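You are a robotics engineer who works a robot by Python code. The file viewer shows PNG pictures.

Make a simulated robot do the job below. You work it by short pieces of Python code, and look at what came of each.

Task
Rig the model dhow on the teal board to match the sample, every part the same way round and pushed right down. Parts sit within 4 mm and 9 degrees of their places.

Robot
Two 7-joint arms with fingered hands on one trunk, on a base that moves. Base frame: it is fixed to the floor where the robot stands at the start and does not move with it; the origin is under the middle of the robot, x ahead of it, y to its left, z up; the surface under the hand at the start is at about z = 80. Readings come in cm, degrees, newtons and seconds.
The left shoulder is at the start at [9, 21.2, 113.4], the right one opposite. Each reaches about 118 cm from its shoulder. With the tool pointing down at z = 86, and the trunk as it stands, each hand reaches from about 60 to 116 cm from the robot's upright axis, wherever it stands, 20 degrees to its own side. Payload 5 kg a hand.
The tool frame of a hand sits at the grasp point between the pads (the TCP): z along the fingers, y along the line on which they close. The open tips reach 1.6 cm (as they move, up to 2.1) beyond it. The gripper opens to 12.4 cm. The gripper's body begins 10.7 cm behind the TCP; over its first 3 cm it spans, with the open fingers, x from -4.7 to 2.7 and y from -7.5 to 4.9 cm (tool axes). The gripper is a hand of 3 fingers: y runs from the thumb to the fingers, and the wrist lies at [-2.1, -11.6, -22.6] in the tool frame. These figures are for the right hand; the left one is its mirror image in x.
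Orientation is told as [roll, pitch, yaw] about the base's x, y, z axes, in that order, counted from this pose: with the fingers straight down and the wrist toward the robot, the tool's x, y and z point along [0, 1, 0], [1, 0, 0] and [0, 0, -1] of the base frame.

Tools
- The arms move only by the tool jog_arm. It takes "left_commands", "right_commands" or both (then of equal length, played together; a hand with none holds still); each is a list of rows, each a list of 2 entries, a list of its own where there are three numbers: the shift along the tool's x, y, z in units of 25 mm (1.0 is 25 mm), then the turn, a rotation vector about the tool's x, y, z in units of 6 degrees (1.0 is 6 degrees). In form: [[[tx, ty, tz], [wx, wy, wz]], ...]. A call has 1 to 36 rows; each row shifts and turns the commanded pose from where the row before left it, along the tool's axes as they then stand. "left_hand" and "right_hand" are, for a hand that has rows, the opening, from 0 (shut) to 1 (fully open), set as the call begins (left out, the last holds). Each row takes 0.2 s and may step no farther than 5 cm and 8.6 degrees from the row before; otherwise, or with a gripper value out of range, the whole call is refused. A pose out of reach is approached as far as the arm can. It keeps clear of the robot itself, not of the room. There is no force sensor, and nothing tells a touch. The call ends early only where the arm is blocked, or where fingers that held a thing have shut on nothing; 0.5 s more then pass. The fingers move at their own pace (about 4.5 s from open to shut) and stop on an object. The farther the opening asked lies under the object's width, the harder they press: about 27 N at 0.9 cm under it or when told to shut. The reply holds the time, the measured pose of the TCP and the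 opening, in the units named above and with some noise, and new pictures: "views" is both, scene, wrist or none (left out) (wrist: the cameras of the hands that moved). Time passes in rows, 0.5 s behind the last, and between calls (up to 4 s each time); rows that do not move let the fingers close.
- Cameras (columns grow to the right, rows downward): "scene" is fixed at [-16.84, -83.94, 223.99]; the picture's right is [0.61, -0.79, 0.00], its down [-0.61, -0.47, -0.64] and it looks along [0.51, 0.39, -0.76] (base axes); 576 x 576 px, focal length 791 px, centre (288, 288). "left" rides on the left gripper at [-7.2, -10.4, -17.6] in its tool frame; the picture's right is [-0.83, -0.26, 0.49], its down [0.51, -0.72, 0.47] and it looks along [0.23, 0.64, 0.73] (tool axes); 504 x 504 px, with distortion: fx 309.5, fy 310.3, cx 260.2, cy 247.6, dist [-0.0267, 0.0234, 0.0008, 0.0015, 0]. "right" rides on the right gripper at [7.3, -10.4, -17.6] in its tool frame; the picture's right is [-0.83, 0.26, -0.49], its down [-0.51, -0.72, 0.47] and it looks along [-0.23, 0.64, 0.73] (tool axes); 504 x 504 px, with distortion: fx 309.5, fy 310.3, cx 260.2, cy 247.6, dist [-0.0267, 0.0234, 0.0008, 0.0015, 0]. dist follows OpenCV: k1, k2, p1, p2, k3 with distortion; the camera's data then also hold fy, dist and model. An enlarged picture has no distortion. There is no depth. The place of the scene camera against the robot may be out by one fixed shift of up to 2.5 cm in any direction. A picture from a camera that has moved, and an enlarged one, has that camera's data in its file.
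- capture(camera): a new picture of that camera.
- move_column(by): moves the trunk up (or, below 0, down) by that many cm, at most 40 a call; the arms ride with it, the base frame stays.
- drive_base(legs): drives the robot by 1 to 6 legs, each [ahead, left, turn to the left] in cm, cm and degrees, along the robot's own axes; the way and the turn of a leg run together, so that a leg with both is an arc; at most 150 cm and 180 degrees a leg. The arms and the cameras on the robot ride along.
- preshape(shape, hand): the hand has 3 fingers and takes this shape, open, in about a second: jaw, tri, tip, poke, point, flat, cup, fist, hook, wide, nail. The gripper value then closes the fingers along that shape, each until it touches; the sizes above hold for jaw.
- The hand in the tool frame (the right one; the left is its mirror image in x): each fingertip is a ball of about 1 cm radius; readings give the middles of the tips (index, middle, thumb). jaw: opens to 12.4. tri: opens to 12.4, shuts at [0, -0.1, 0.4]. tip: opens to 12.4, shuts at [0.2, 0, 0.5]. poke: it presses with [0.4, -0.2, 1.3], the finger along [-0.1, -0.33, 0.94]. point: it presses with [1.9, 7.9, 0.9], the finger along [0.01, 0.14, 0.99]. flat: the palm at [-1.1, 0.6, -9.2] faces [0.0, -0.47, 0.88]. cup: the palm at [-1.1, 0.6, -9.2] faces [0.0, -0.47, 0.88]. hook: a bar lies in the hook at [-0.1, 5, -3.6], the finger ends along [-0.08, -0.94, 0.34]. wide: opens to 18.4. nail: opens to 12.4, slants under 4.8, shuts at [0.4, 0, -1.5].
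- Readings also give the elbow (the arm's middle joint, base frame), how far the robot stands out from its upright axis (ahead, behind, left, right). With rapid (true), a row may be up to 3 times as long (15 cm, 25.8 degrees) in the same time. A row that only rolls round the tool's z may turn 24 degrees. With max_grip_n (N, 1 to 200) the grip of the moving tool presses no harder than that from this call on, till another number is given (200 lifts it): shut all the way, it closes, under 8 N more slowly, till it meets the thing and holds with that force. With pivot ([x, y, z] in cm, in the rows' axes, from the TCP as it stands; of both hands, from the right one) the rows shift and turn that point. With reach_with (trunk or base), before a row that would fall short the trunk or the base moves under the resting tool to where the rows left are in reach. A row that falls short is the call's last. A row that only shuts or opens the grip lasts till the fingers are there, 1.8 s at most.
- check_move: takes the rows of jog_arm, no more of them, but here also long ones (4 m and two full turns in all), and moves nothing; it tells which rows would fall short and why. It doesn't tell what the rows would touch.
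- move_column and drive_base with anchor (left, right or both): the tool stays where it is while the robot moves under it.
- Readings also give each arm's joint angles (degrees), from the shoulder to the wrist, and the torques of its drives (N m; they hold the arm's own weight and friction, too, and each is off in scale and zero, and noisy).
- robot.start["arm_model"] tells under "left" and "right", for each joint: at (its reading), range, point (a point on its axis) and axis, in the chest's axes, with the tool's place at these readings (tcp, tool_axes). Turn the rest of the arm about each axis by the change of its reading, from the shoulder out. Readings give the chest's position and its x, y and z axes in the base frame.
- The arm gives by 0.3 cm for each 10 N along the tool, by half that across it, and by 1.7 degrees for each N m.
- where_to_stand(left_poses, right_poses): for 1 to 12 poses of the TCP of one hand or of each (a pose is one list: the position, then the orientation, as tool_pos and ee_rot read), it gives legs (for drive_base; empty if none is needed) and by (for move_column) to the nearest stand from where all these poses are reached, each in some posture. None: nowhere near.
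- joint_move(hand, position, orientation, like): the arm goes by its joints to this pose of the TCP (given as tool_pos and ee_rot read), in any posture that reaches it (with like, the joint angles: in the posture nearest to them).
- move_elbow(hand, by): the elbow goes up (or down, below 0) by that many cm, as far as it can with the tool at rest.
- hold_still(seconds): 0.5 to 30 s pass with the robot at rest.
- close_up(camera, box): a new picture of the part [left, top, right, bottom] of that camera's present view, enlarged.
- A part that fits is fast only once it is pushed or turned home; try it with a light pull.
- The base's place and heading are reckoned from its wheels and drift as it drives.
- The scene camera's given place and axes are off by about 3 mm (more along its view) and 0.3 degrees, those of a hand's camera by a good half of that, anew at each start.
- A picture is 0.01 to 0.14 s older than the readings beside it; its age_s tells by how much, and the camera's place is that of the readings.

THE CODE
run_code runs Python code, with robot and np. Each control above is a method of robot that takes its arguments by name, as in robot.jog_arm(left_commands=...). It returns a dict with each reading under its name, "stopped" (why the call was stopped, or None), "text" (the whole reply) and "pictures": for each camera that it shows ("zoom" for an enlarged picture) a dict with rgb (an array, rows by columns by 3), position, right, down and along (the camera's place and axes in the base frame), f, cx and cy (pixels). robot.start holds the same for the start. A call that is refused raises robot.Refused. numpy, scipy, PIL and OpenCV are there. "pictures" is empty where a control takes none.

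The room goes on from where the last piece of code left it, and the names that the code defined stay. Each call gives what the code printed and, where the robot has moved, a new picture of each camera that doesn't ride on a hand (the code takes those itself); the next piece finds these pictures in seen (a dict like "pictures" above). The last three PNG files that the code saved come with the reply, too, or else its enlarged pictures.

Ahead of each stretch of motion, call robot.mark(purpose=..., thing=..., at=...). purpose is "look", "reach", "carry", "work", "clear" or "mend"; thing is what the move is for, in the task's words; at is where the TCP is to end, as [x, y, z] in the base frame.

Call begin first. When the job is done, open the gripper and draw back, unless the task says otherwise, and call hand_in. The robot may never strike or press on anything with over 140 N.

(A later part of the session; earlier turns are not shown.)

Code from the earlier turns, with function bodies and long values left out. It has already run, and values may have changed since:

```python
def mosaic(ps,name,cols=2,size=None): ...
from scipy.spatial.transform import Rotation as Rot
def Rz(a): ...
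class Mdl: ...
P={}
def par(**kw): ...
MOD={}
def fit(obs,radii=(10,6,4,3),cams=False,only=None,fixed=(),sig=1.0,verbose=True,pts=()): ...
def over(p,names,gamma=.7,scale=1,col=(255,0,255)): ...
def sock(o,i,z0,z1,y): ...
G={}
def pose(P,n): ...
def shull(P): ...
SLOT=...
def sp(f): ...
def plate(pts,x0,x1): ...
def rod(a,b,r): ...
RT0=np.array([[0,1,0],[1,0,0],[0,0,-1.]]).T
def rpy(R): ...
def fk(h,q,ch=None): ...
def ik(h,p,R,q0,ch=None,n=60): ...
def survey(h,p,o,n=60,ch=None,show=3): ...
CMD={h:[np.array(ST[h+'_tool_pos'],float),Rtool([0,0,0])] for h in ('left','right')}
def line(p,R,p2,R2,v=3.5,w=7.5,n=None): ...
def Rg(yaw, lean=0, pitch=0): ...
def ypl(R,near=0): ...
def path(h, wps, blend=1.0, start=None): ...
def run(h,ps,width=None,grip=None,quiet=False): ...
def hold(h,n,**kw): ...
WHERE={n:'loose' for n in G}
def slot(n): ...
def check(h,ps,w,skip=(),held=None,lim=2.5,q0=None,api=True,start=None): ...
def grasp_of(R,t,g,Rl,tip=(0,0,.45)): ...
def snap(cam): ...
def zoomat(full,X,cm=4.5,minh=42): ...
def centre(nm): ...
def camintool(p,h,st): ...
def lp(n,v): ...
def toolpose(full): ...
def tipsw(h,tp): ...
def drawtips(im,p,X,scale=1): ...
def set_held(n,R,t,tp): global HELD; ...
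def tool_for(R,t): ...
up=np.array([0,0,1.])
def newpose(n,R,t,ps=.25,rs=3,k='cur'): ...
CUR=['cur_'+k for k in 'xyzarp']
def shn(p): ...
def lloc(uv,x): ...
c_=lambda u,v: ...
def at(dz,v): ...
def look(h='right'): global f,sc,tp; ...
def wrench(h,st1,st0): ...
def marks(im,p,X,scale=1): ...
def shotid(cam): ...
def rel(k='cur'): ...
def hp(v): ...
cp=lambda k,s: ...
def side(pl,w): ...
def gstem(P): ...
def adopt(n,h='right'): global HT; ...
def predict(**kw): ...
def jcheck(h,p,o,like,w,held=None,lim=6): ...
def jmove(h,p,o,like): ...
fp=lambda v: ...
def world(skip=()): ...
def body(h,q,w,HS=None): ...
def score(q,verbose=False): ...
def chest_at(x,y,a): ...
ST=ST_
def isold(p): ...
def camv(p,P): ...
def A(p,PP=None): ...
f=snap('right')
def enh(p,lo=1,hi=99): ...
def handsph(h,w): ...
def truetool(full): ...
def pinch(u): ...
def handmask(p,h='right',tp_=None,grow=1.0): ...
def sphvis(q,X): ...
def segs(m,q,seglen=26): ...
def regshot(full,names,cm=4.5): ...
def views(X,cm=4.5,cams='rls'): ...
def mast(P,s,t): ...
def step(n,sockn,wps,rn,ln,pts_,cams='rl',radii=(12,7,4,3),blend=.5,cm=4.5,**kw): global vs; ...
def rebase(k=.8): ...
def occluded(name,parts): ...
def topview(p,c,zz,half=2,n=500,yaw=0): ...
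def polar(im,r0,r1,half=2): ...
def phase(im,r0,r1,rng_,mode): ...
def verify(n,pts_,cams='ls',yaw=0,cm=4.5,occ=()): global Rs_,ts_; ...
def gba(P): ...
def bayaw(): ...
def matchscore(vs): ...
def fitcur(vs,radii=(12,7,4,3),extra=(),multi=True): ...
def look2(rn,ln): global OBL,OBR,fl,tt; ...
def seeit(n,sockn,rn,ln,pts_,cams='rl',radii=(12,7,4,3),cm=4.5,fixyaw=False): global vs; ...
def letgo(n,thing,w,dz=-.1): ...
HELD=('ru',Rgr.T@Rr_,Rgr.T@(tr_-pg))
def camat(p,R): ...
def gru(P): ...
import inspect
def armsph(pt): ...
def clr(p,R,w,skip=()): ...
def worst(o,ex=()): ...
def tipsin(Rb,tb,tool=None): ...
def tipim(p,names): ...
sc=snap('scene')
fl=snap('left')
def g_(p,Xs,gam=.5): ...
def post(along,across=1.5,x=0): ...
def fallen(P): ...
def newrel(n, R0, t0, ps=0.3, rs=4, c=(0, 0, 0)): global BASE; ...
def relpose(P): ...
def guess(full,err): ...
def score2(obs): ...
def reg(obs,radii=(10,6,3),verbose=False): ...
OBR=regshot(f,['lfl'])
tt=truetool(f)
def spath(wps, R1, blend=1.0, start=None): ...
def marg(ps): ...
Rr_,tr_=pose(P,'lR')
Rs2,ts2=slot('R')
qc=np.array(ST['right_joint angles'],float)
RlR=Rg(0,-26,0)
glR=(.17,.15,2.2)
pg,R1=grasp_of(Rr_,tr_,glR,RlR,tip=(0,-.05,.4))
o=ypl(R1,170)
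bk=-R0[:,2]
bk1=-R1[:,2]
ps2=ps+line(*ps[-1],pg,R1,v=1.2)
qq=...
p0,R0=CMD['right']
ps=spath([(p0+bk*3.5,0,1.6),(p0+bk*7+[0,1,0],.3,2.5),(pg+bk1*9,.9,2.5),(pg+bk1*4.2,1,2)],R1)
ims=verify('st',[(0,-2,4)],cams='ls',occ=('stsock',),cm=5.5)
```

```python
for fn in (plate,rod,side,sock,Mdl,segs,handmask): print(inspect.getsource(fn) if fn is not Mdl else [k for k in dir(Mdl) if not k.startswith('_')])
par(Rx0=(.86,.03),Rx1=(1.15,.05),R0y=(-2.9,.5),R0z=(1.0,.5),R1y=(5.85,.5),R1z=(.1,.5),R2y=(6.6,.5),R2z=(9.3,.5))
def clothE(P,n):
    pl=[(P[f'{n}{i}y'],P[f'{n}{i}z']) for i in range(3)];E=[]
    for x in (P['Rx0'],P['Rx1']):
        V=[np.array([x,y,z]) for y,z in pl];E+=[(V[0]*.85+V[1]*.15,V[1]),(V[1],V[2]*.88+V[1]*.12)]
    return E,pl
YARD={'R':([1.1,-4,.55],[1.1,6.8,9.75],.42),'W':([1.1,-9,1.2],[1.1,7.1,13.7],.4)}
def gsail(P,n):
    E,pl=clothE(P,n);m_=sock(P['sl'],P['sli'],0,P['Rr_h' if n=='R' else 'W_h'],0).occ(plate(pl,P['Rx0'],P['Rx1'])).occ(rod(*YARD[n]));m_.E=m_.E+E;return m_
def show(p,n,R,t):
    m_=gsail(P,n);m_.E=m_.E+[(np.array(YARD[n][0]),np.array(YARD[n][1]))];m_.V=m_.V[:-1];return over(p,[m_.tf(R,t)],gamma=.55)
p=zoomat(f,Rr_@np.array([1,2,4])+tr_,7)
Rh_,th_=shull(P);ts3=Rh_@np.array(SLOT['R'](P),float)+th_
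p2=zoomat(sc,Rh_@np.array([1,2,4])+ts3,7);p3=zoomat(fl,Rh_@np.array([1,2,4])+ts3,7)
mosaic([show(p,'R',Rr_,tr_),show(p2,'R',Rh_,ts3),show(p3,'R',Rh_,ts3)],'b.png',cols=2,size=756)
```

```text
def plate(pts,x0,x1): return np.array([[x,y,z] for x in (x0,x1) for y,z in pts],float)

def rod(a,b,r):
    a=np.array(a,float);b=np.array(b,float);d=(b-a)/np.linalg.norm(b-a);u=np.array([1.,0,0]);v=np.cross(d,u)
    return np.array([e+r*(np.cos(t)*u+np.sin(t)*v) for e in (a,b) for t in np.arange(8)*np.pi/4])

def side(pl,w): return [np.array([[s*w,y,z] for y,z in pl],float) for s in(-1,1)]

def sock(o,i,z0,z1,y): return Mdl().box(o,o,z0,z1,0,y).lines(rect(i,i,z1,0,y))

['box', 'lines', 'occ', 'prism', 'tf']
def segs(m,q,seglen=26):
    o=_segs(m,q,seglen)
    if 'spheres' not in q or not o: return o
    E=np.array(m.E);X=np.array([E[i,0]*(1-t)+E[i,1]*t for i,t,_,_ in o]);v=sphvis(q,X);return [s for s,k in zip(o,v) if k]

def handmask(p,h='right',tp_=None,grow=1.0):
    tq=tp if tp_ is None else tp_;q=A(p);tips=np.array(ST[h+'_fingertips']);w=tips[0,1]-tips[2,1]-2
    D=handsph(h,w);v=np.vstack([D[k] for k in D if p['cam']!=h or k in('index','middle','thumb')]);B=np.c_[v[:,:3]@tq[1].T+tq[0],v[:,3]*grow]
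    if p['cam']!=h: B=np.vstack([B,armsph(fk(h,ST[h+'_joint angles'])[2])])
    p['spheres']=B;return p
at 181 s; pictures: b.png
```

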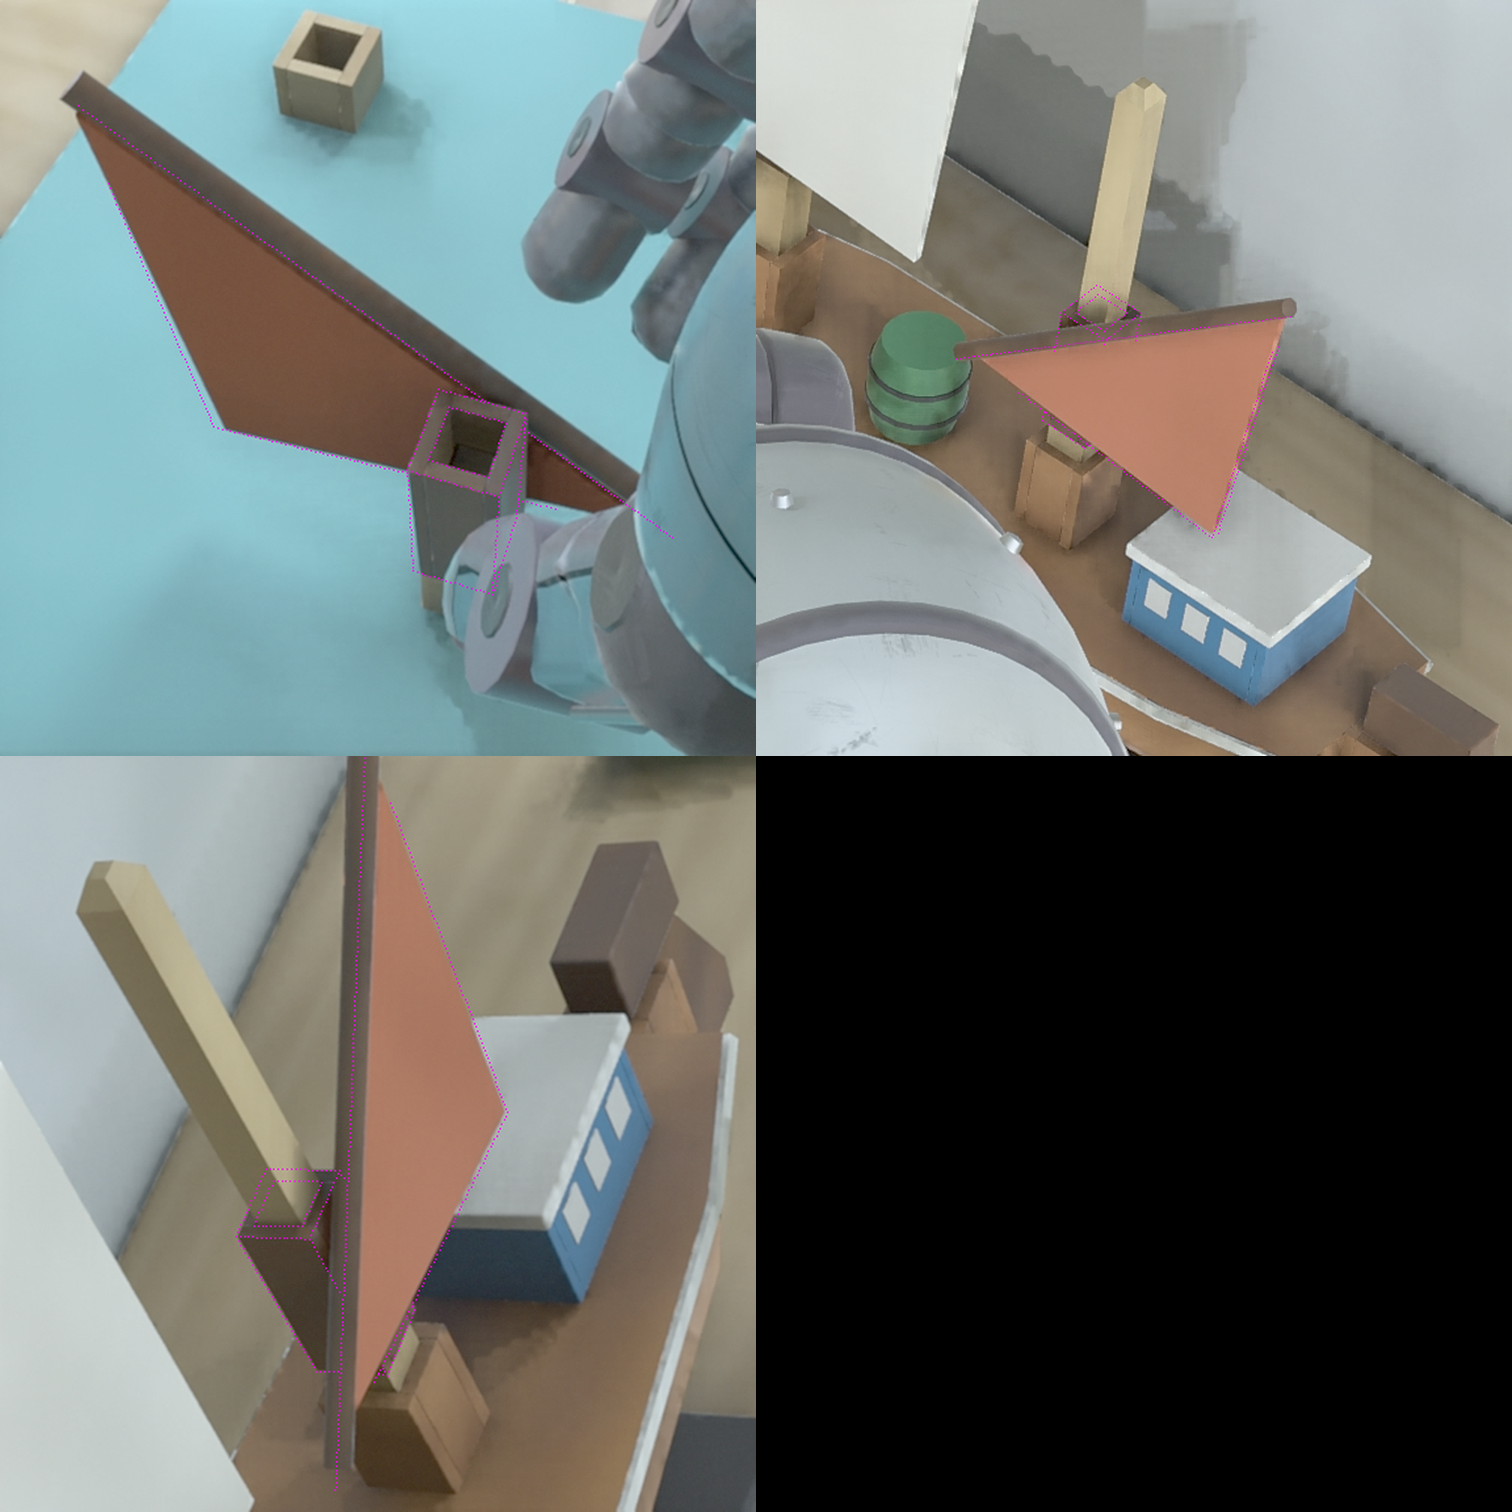

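```python
YARD['R']=([1.1,-3.8,1.0],[1.1,6.8,10.2],.36)
G['R']=lambda P:gsail(P,'R')
par(sRa=(0,1.0),sRr=(0,.5),sRp=(0,.5),sRx=(0,.05),sRy=(0,.05),sRz=(0,.05))
def sRm(P):
    Rh_,th_=shull(P);return G['R'](P).tf(Rh_@Rot.from_euler('xyz',[P['sRr'],P['sRp'],P['sRa']],degrees=True).as_matrix(),Rh_@(np.array(SLOT['R'](P),float)+[P['sRx'],P['sRy'],P['sRz']])+th_)
MOD['sR']=sRm
Rs_,ts_=Rr_,tr_;newpose('R',Rr_,tr_,ps=.08,rs=.7)
p=handmask(p);pa=handmask(zoomat(f,tr_+up*2.5,3.5))
fit([('cur',p),('cur',pa),('sR',p2),('sR',p3)],radii=(10,6,4,3),only=CUR+['Rx0','Rx1','R0z','R1y','R1z','R2y','sRa','sRr','sRp','sRx','sRy','sRz']);rel()
mosaic([over(p,['cur'],gamma=.55),over(p2,['sR'],gamma=.55),over(p3,['sR'],gamma=.55),over(pa,['cur'],gamma=.55)],'b.png',cols=2,size=756)
print(tipsin(*pose(P,'cur'),tool=(tt[0]-bk1*4.2,tt[1])))
```

```text
n 119 med 0.23 R0z=1.07(0.08) R1y=5.82(0.03) R1z=0.14(0.06) R2y=6.55(0.05) Rx0=0.90(0.02) Rx1=1.10(0.03) cur_a=170.34(0.21) cur_p=-0.42(0.16) cur_r=2.32(0.13) cur_x=70.27(0.02) cur_y=-41.60(0.01) cur_z=2.08(0.04) sRa=0.11(0.35) sRp=0.20(0.25) sRr=0.01(0.30) sRx=0.01(0.02) sRy=0.02(0.02) sRz=0.00(0.02)
in slot frame [-0.03 -0.17  0.07] rot [-2.08 -0.01 -0.61]
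[[ 3.34  1.09  2.49]
 [ 3.27 -1.14  1.39]
 [-2.77  0.09  2.24]]
at 181 s; pictures: b.png
```

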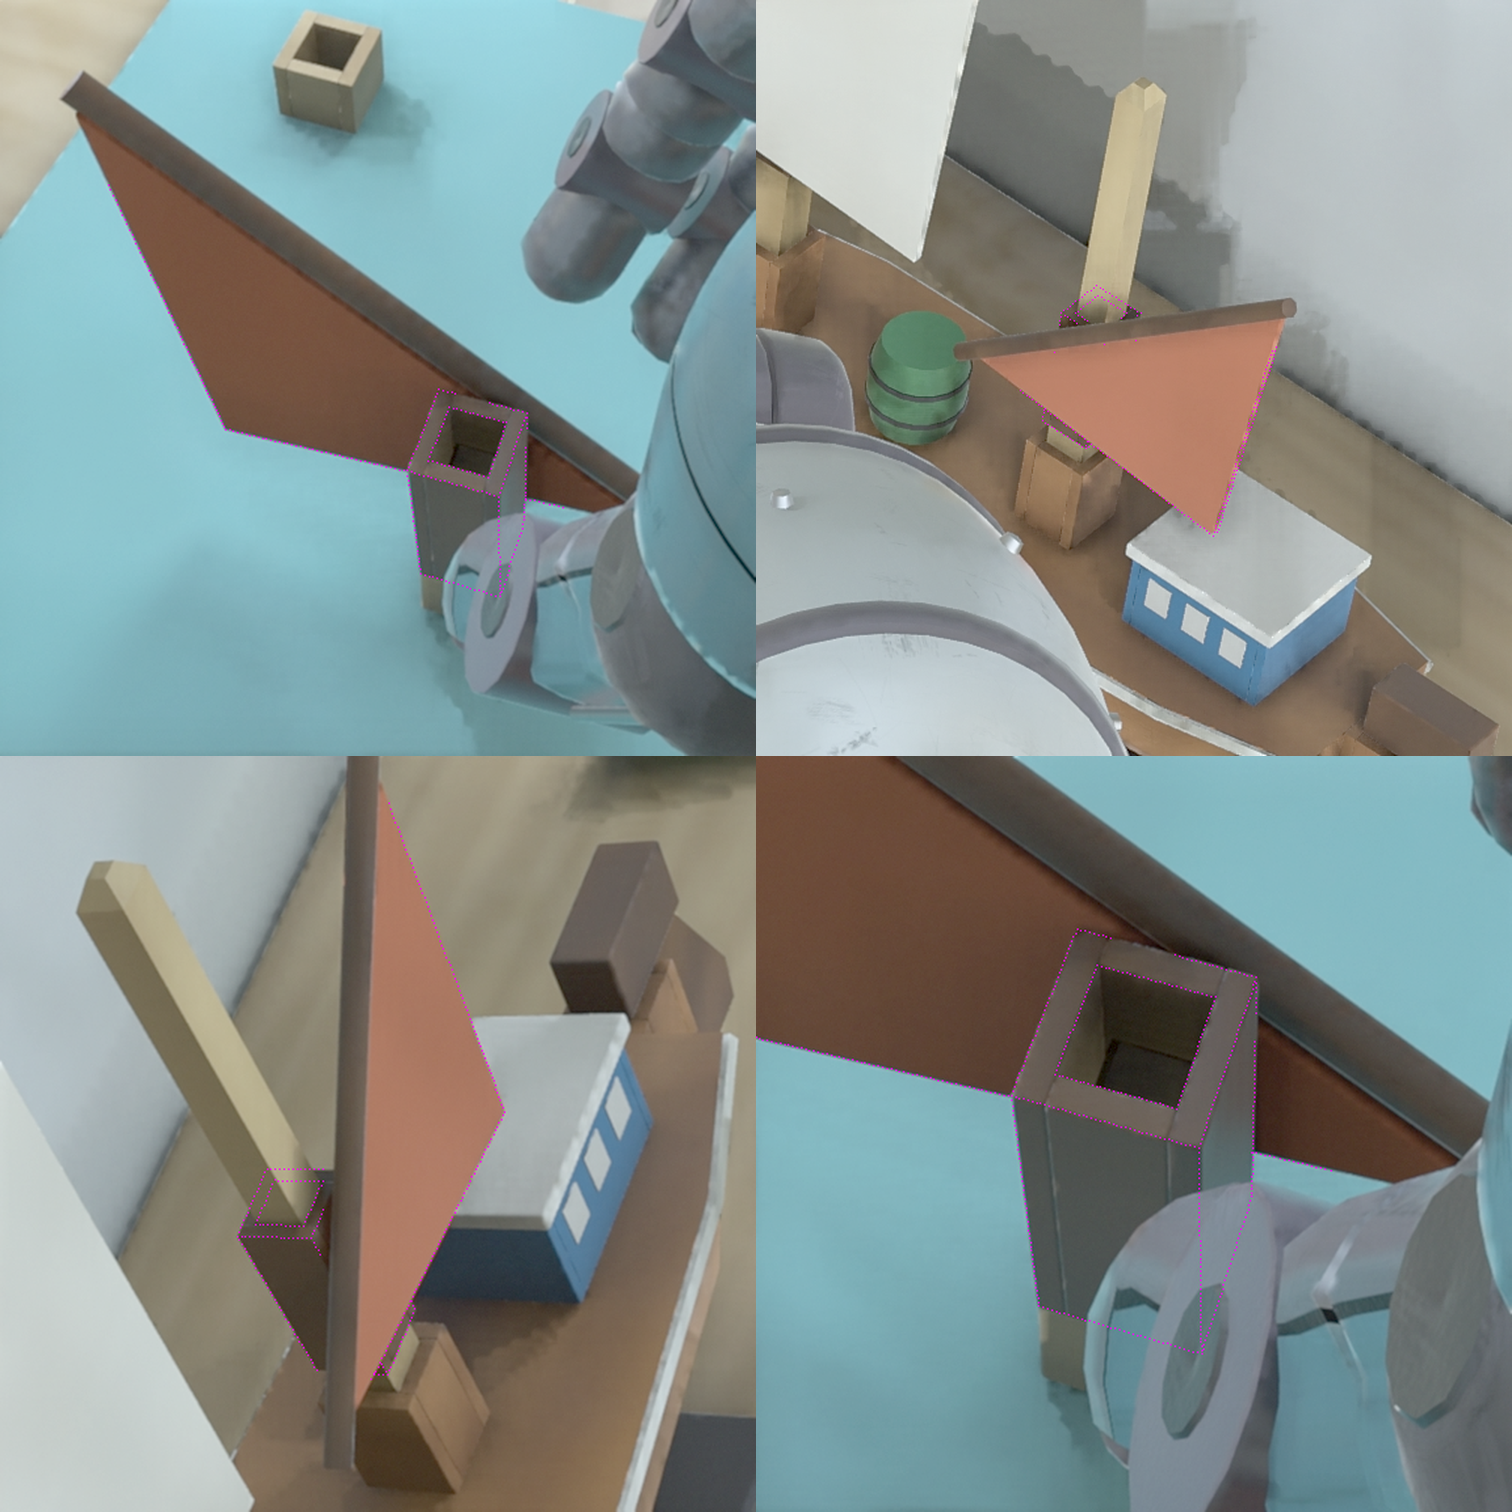

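```python
Rn,tn=pose(P,'cur');pq=pg+up*.22+Rr_[:,0]*-.05
run('right',path('right',[(pq+bk1*1.3,None,1.5),(pq,None,.8)],blend=.6),quiet=True)
hold('right',1,width=0,grip=10)
look();guess(f,[0,-.05,.06]);tt=truetool(f)
newpose('R',Rn,tn+[0,-.1,0],ps=.3,rs=3)
vs=[handmask(zoomat(f,Rr_@np.array([1,2,4])+tr_,7)),handmask(zoomat(f,tr_+up*2.5,3.5))];fitcur(vs)
print(tipsin(*pose(P,'cur')))
mosaic([tipim(p,['cur']) for p in vs],'a.png',cols=2,size=756)
```

```text
t=184.3 stop=None pos [ 69.99 -41.55  86.36] err [-0.05  0.18 -0.01] rot err [-0.   -0.15 -0.16] w 1.7 
   q [135.9, 24.9, -120.7, 75.3, 125.0, -109.4, -118.4] elbow [50.94, -58.21, 120.72] chest [5.23, -19.67, 114.36] 
   tips [[0.93, 1.66, 0.4], [-1.62, 1.46, 0.49], [0.05, -2.0, 0.25]] tq [31.27, -1.67, 7.61, -5.56, -0.32, -1.78, -0.06]
tool - cmd [-0.06  0.03  0.17] [ 0.03 -0.21 -0.16]
true - cmd [-0.   -0.05  0.06] [ 0.03 -0.21 -0.16]
scores [45, 45, 45, 45, 45, 45, 45, 45, 45] in slot frame [-0.27  0.02  0.22] rot [-0.03  0.05 -3.7 ]
[[ 2.02  1.14  2.66]
 [ 1.95 -1.12  1.46]
 [-1.58  0.06  2.42]]
at 184 s; pictures: scene, a.png
```

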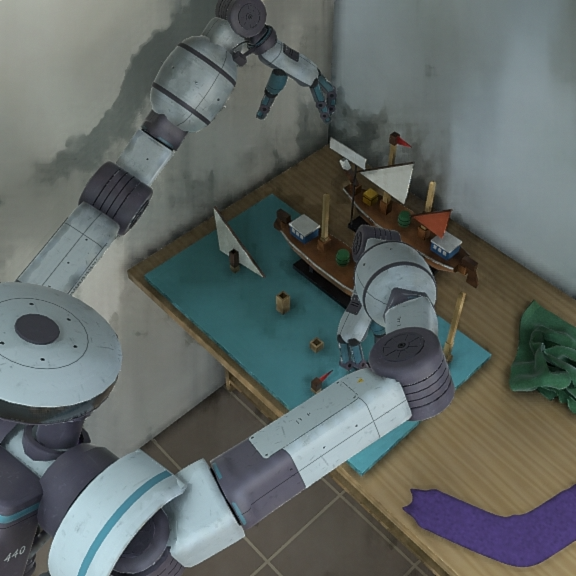

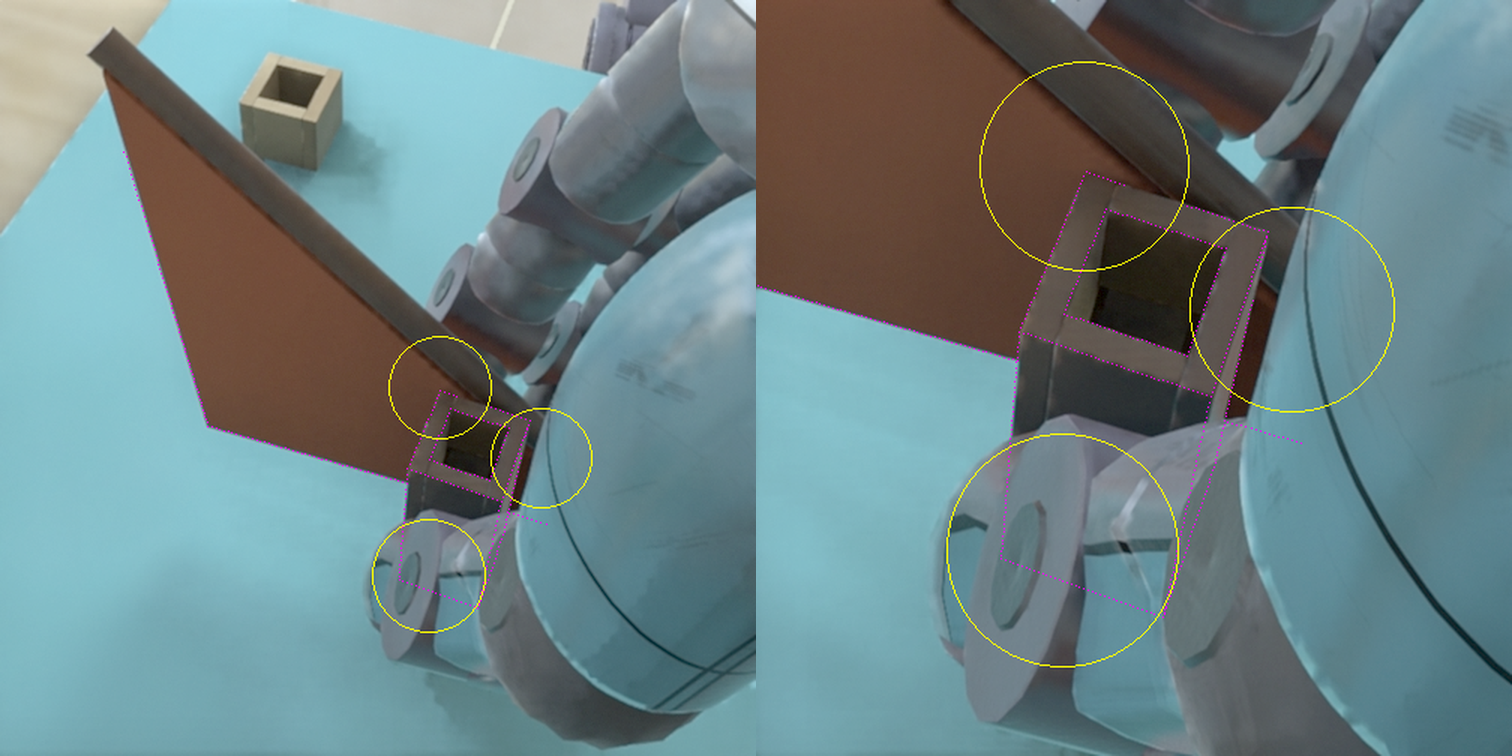

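```python
Rn,tn=pose(P,'cur');tn=tn-Rs_@np.array([-.1,0,.17]);newpose('R',Rn,tn)
adopt('R');Rs_,ts_=slot('R');ph,Rh,_=at(14.8,1);yh=ypl(Rh,-10);print(ph,yh)
p0=CMD['right'][0].copy();o=ypl(CMD['right'][1],170)
ps=path('right',[(p0+up*3.4,(o[0]+1.5,o[1],o[2]),.9),(p0+[0,2,9],(150,-22,0),3),([71,-32,104],(90,-20,0),3.5),([77,-22,111.5],(30,-24,0),3.5),(ph+[-3.5,-1,1],(yh[0]+5,yh[1],yh[2]),3),(ph,Rh,1.5)])
q=check('right',ps,1.8,skip=('R',),held=HELD,lim=5)
for dz in (10,5,0,-.5):
    p_,R_,_=at(dz,1);q=check('right',[(p_,R_)],2,skip=('R',),q0=q,api=False,lim=3)
```

```text
[ 89.08 -15.47 111.32] [ -5.68 -26.03  -0.05]
31 rows; q end [ 169.   14. -141.   84.  119.  -27.   69.] margin 0 elbow [ 42.06 -50.54 144.35] 
 near: {('index', 'holders'): (2.39, 0), ('index', 'board'): (4.13, 0), ('middle', 'fl'): (4.55, 0), ('middle', 'holders'): (1.47, 0), ('middle', 'board'): (3.07, 0), ('thumb', 'holders'): (2.0, 0), ('thumb', 'board'): (3.85, 0), ('held', 'holders'): (0.48, 0), ('held', 'board'): (2.48, 0), ('index', 'm'): (3.4, 29), ('middle', 'm'): (2.62, 29), ('held', 'm'): (1.31, 30), ('thumb', 'm'): (2.92, 30)}
  every row is in reach
1 rows; q end [ 167.   12. -145.   86.  116.  -21.   73.] margin 2 elbow [ 43.02 -49.19 143.64] 
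 near: {('index', 'm'): (0.87, 0), ('middle', 'm'): (1.04, 0), ('thumb', 'm'): (0.18, 0)}
1 rows; q end [ 165.   11. -147.   87.  108.  -17.   82.] margin 0 elbow [ 44.51 -48.47 141.97] 
 near: {('index', 'm'): (0.9, 0), ('middle', 'm'): (1.05, 0), ('thumb', 'm'): (0.18, 0)}
1 rows; q end [ 161.   12. -146.   88.   93.  -16.   95.] margin 1 elbow [ 46.39 -48.87 139.19] 
 near: {('index', 'm'): (0.91, 0), ('index', 'miz'): (2.68, 0), ('middle', 'm'): (1.04, 0), ('middle', 'miz'): (1.75, 0), ('thumb', 'm'): (0.17, 0), ('thumb', 'miz'): (2.25, 0), ('palm', 'm'): (2.01, 0)}
1 rows; q end [ 161.   12. -147.   88.   92.  -16.   96.] margin 0 elbow [ 46.52 -48.64 139.07] 
 near: {('index', 'm'): (0.91, 0), ('index', 'cb'): (2.96, 0), ('index', 'miz'): (2.21, 0), ('middle', 'm'): (1.03, 0), ('middle', 'miz'): (1.32, 0), ('thumb', 'm'): (0.17, 0), ('thumb', 'miz'): (1.76, 0), ('palm', 'm'): (1.97, 0)}
at 184 s; pictures: scene
```

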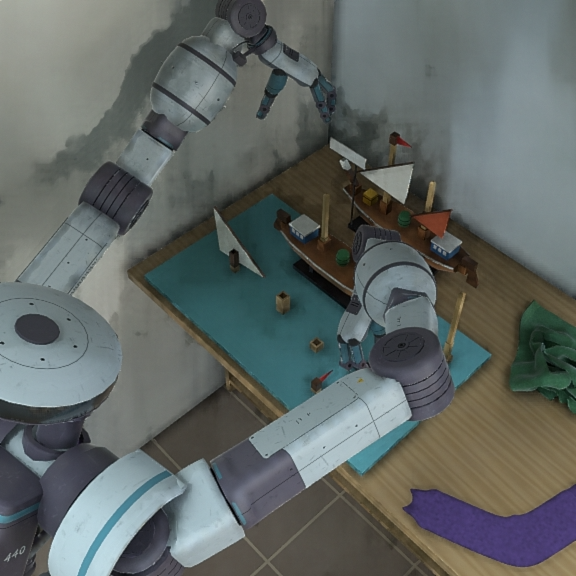

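```python
A1=(p0+up*3.4,(o[0]+1.5,o[1],o[2]),.9);Z=[(ph+[-3.5,-1,.8],(yh[0]+3,yh[1]+3,yh[2]),3),(ph,Rh,1.5)]
opts=[[(p0+[0,1,5],(150,-14,0),3),([70,-34,94],(70,-5,0),3.5),([76,-22,106],(10,-12,0),3.5)],
[(p0+[0,1,5],(150,-10,0),3),([70,-34,96],(90,10,0),3.5),([76,-22,108],(20,0,0),3.5)],
[(p0+[0,1,5],(150,-24,0),3),([70,-34,94],(70,-26,0),3.5),([76,-22,106],(10,-26,0),3.5)],
[(p0+[0,1,5],(150,-14,-5),3),([70,-34,95],(70,-5,-20),3.5),([76,-22,106],(10,-18,-10),3.5)],
[(p0+[0,1,5],(150,-14,-5),3),([70,-34,102],(70,-5,-20),3.5),([78,-20,111],(15,-18,-10),3.5)],
]
for w_ in opts:
    ps=path('right',[A1]+w_+Z);q=check('right',ps,1.8,skip=('R',),held=HELD,lim=1,api=False)
survey('right',ph,rpy(Rh),n=50,show=6);survey('right',at(0,1)[0],rpy(Rh),n=50,show=6);
```

```text
34 rows; q end [ 163.   20. -130.   84.  105.  -35.   75.] margin 0 elbow [ 43.91 -54.62 140.4 ] 
 near: {('held', 'holders'): (0.49, 0)}
33 rows; q end [ 163.   20. -129.   84.  104.  -35.   76.] margin 0 elbow [ 44.01 -54.81 140.18] 
 near: {('held', 'holders'): (0.5, 0)}
33 rows; q end [ 165.   18. -134.   84.  110.  -32.   74.] margin 0 elbow [ 43.25 -53.27 141.92] 
 near: {('held', 'holders'): (0.5, 0)}
own IK fails at row 22
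own IK fails at row 23
own IK fails at row 24
own IK fails at row 25
own IK fails at row 26
own IK fails at row 27
own IK fails at row 28
own IK fails at row 29
own IK fails at row 30
own IK fails at row 31
own IK fails at row 32
own IK fails at row 33
34 rows; q end [ 166.   45. -141.  111.  141.  -13.  -20.] margin 3 elbow [ 34.95 -73.06 135.01] 
 near: {('held', 'holders'): (0.5, 0)}
32 rows; q end [ 163.   20. -130.   84.  105.  -35.   75.] margin 0 elbow [ 43.93 -54.65 140.37] 
 near: {('held', 'holders'): (0.5, 0)}
right [ 89.08 -15.47 111.32] [26.03 -0.05 -5.68] 27
    margin 44 [ 126.   27.  -72.   84. -113.   71. -108.] elbow [ 51. -59. 116.]
    margin 41 [124.  26. -68.  84.  64. -74.  71.] elbow [ 51. -59. 114.]
    margin 40 [130.  28. -77.  84.  69. -68.  73.] elbow [ 51. -60. 118.]
    margin 40 [123.  25. -66.  84.  63. -75.  70.] elbow [ 51. -59. 114.]
    margin 38 [132.  28. -81.  84.  72. -66.  74.] elbow [ 50. -60. 120.]
    margin 34 [ 117.   22.  -56.   84. -123.   81. -113.] elbow [ 52. -56. 109.]
right [ 89.08 -15.47  96.52] [26.03 -0.05 -5.68] 23
    margin 45 [109.  27. -65.  88.  52. -70.  71.] elbow [ 50. -59. 103.]
    margin 45 [ 122.   30.  -84.   88. -119.   59. -101.] elbow [ 50. -62. 112.]
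    margin 44 [108.  26. -63.  88.  51. -71.  71.] elbow [ 50. -59. 102.]
    margin 43 [127.  30. -91.  88.  65. -55.  82.] elbow [ 50. -62. 116.]
    margin 41 [104.  24. -58.  88.  49. -74.  68.] elbow [ 50. -58. 100.]
    margin 39 [101.  22. -52.  88.  46. -76.  65.] elbow [ 50. -56.  98.]
at 184 s; pictures: none, as the robot has not moved
```

```python
ps=path('right',[A1]+opts[0]+Z);q=check('right',ps,1.8,skip=('R',),held=HELD,lim=4)
robot.mark(purpose='carry',thing='red sail',at=at(0,1)[0].tolist())
run('right',ps+[ps[-1]])
look();fl=snap('left');mosaic([f,fl],'b.png',cols=2,size=756)
```

```text
34 rows; q end [ 163.   20. -130.   84.  105.  -35.   75.] margin 0 elbow [ 43.91 -54.62 140.4 ] 
 near: {('index', 'holders'): (2.39, 0), ('middle', 'holders'): (1.48, 0), ('middle', 'board'): (3.07, 0), ('thumb', 'holders'): (2.01, 0), ('thumb', 'board'): (3.86, 0), ('held', 'holders'): (0.49, 0), ('held', 'board'): (2.49, 0), ('index', 'm'): (3.35, 32), ('middle', 'm'): (2.6, 32), ('held', 'm'): (1.31, 33), ('thumb', 'm'): (2.92, 33)}
  every row is in reach
t=191.6 stop=None pos [ 89.07 -15.4  111.45] err [-0.01  0.07  0.13] rot err [ 0.04 -0.26 -0.12] w 1.62 
   q [148.0, 27.1, -105.7, 84.3, 85.4, -50.9, 78.2] elbow [47.45, -59.55, 130.79] chest [5.25, -19.72, 114.54] 
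   tips [[0.94, 1.57, 0.34], [-1.62, 1.46, 0.49], [0.05, -2.0, 0.25]] tq [31.66, -2.08, 10.73, -6.62, -0.81, 2.17, -0.07]
tool - cmd [0.04 0.1  0.15] [ 0.01 -0.29 -0.1 ]
at 192 s; pictures: scene, b.png
```

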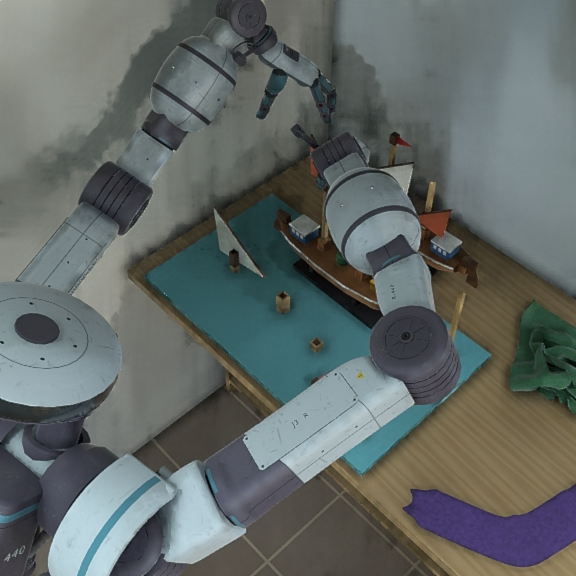

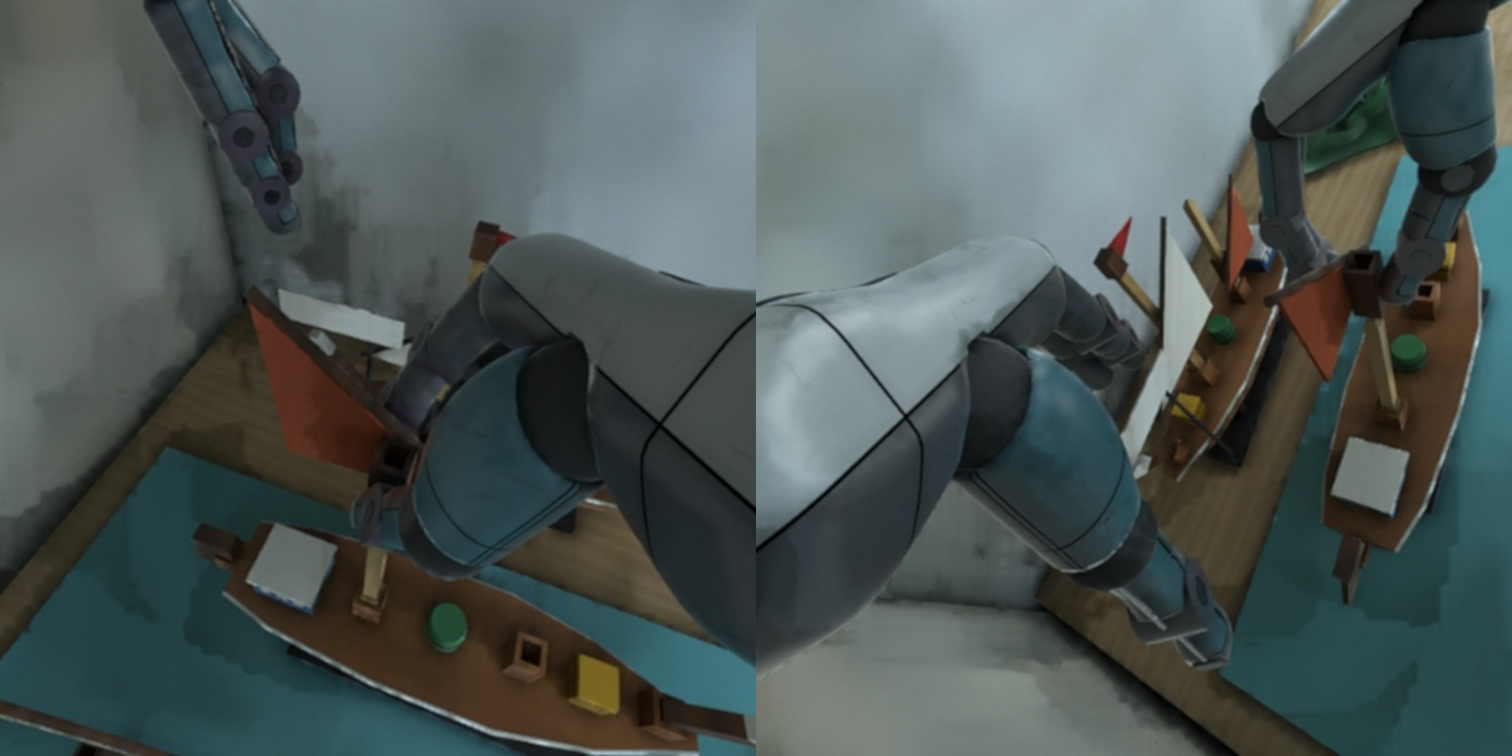

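```python
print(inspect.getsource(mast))
def setmast(n):
    def f_(P):
        R,t=slot(n);dR=Rot.from_euler('xyz',[P[n+'_tr'],P[n+'_tp'],P[n+'_ta']],degrees=True).as_matrix();c=np.array([0,0,1.8])
        m_=G[n](P).tf(R@dR,t+R@(c-dR@c));m_.V=m_.V+MOD['mizo' if n=='m' else 'main'](P).V+OCC[0];return m_
    par(**{n+'_tr':(0,.8),n+'_tp':(0,.8),n+'_ta':(0,1.5)});MOD['in'+n]=f_
def masttop(n):
    R,t=slot(n);dR=Rot.from_euler('xyz',[P[n+'_tr'],P[n+'_tp'],P[n+'_ta']],degrees=True).as_matrix();c=np.array([0,0,1.8]);return dR@(np.array([0,0,P[n+'_t']])-c)+c
OCC=[[]];setmast('m')
def cbset(P):
    R,t=slot('cb');return G['cb'](P).tf(R@Rz(-.3),t+R@np.array([-.04,.01,0]))
MOD['cbset']=cbset
def seesail(n,mn,rn,ln,fitmast=True,cams='rl',radii=(12,7,4,3)):
    global vs,vm
    look2(rn,ln);predict(ps=.3);print('expected',end=' ');rel();R,t=pose(P,'cur')
    vs=views(R@np.array([0,0,1.5])+t,3.5,cams=cams)+(views(R@np.array([1,3,4])+t,7,cams=cams) if n!='fl' else [])
    OCC[0]=[];occ=MOD['in'+mn](P).V
    def f_(P):
        m_=G[n](P).tf(*pose(P,'cur'));m_.V=m_.V+occ;return m_
    MOD['cur']=f_;fitcur(vs,radii);OCC[0]=G[n](P).tf(*pose(P,'cur')).V;vm=[]
    if fitmast:
        Rm,tm=slot(mn);vm=views(tm+up*(P[mn+'_t']-2.5),4,cams='rls')+views(tm+up*(P[mn+'_t']-10),5,cams='rls')
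        fit([('in'+mn,p) for p in vm],radii=(12,7,4,3),only=[mn+'_tr',mn+'_tp',mn+'_ta'])
    fit(OBR+OBL+[('cur',p) for p in vs]+[('in'+mn,p) for p in vm],radii=(5,3),cams=True,only=CUR+shn(f)+shn(fl)+([mn+'_tr',mn+'_tp',mn+'_ta'] if fitmast else []),verbose=False);print('joint',end=' ');rel();print('mast top',masttop(mn),[round(P[mn+k],2) for k in ('_tr','_tp','_ta')])
    mosaic([over(p,['cur','in'+mn],gamma=.55) for p in vs[:len(cams)]+(vs[len(cams):] if not fitmast else vs[-1:]+vm[:3])],'a.png',cols=3 if fitmast else 2,size=560)
RN=['cbset','mizo','main'];LN=['cbset','mizo','main','sba']
seesail('R','m',RN,LN)
```

```text
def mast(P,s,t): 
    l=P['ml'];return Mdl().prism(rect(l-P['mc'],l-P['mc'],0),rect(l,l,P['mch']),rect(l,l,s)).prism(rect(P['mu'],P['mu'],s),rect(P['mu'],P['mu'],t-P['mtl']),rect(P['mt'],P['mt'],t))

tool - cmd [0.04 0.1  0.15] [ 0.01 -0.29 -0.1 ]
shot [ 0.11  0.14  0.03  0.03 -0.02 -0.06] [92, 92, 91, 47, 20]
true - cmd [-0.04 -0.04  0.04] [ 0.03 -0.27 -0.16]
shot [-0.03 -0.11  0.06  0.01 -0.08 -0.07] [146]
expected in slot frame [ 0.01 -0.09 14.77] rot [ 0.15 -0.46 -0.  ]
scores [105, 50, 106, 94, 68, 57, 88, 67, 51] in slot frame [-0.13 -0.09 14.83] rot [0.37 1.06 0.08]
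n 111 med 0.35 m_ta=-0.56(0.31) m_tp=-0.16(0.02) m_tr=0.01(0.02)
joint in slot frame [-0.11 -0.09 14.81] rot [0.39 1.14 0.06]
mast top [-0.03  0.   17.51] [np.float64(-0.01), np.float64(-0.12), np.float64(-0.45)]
at 192 s; pictures: a.png
```

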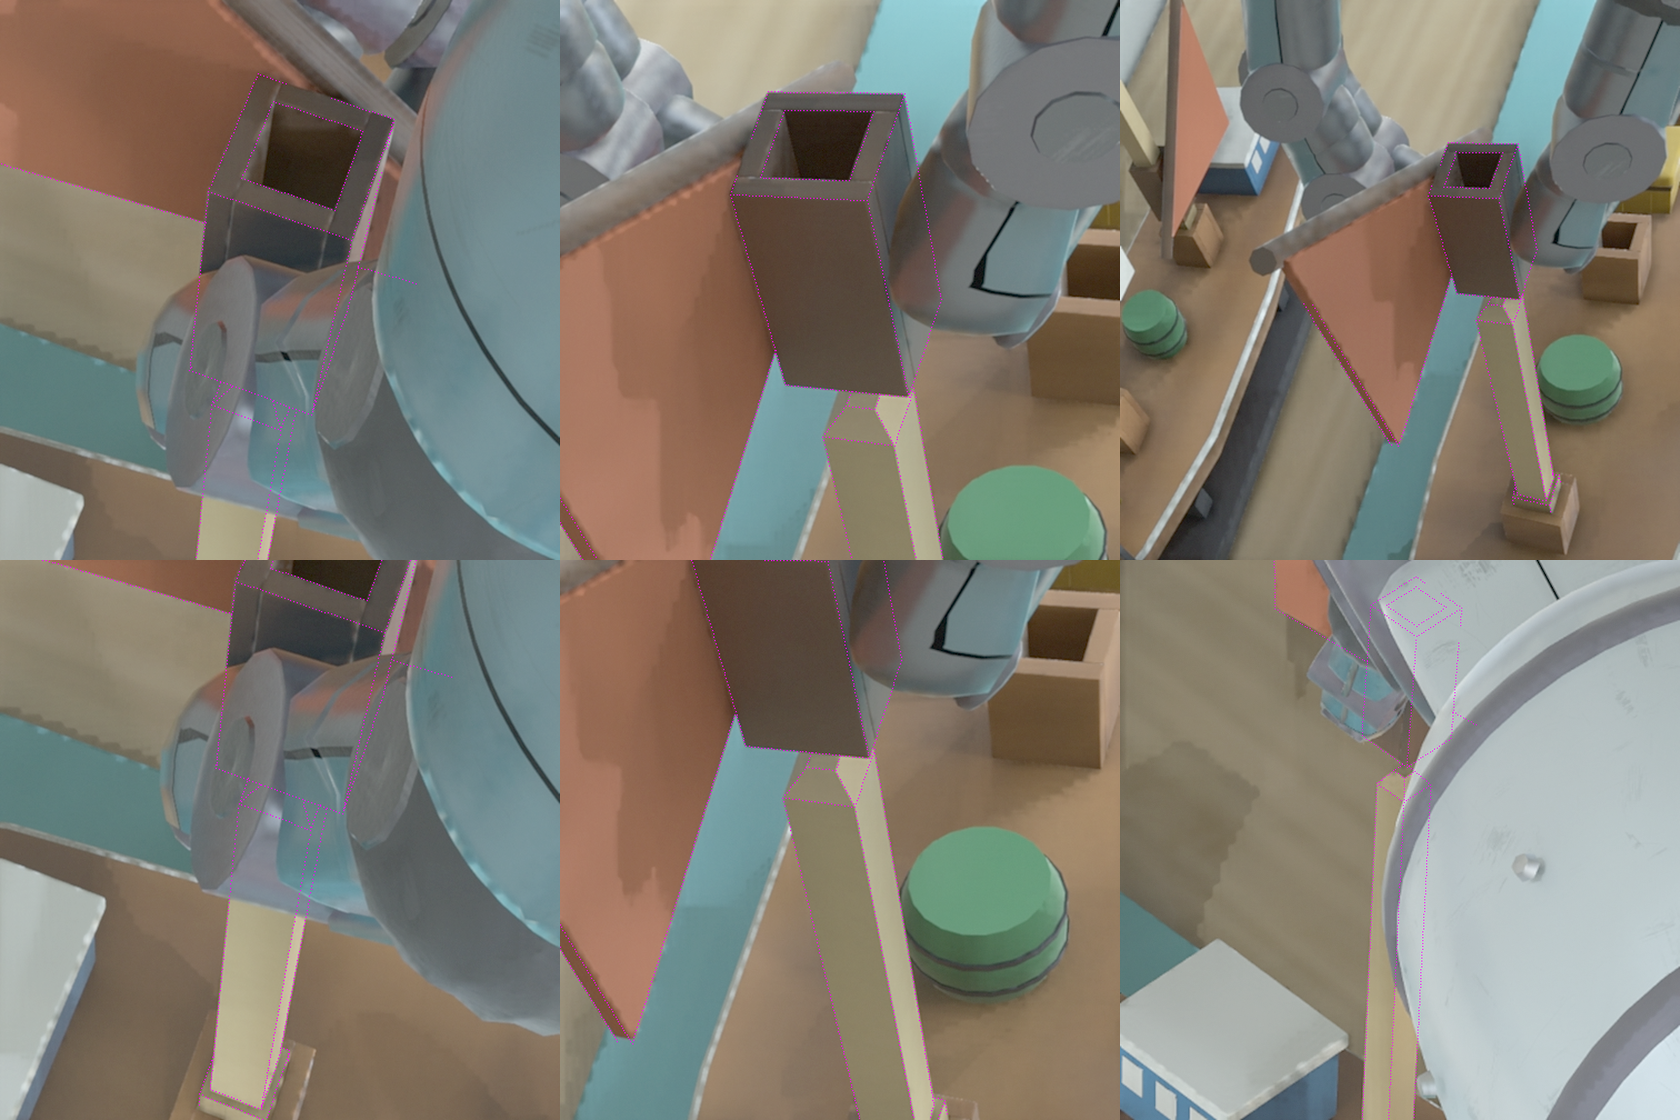

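```python
def stepsail(n,mn,wps,blend=.5,fitmast=True,**kw):
    adopt(n);ps=path('right',[at(*w) for w in wps],blend=blend);ps+=[ps[-1]];s0=dict(ST)
    run('right',ps,**kw);print('force',wrench('right',ST,s0));seesail(n,mn,RN,LN,fitmast)
stepsail('R','m',[(13.9,.5),(12.0,.45)])
```

```text
t=193.3 stop=None pos [ 89.23 -15.39 108.65] err [ 0.07 -0.02  0.13] rot err [-0.19 -0.12 -0.16] w 1.62 
   q [146.8, 27.2, -107.0, 85.7, 81.7, -49.3, 80.8] elbow [47.79, -59.59, 129.77] chest [5.29, -19.71, 114.55] 
   tips [[0.94, 1.57, 0.34], [-1.62, 1.46, 0.49], [0.05, -2.0, 0.25]] tq [31.09, -2.27, 11.15, -6.06, -0.96, 2.1, -0.08]
force [ 0.04 -0.22  0.35]
tool - cmd [0.08 0.14 0.13] [-0.07 -0.11 -0.1 ]
shot [ 0.19  0.12  0.03 -0.04 -0.07  0.03] [90, 90, 41, 45, 40]
true - cmd [ 0.06 -0.09  0.06] [-0.14 -0.16 -0.12]
shot [-0.02 -0.1   0.04  0.   -0.06 -0.06] [123]
expected in slot frame [ 0.1  -0.04 12.02] rot [-0.2   0.07  0.03]
scores [105, 68, 106, 94, 63, 56, 105, 105, 40] in slot frame [ 0.09 -0.04 12.03] rot [-0.18  0.07  0.19]
n 45 med 0.2 m_ta=-0.42(0.55) m_tp=0.20(0.05) m_tr=0.13(0.05)
joint in slot frame [ 0.1  -0.04 12.01] rot [-0.15  0.11  0.15]
mast top [ 0.07 -0.04 17.51] [np.float64(0.16), np.float64(0.24), np.float64(-0.55)]
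at 193 s; pictures: scene, a.png
```

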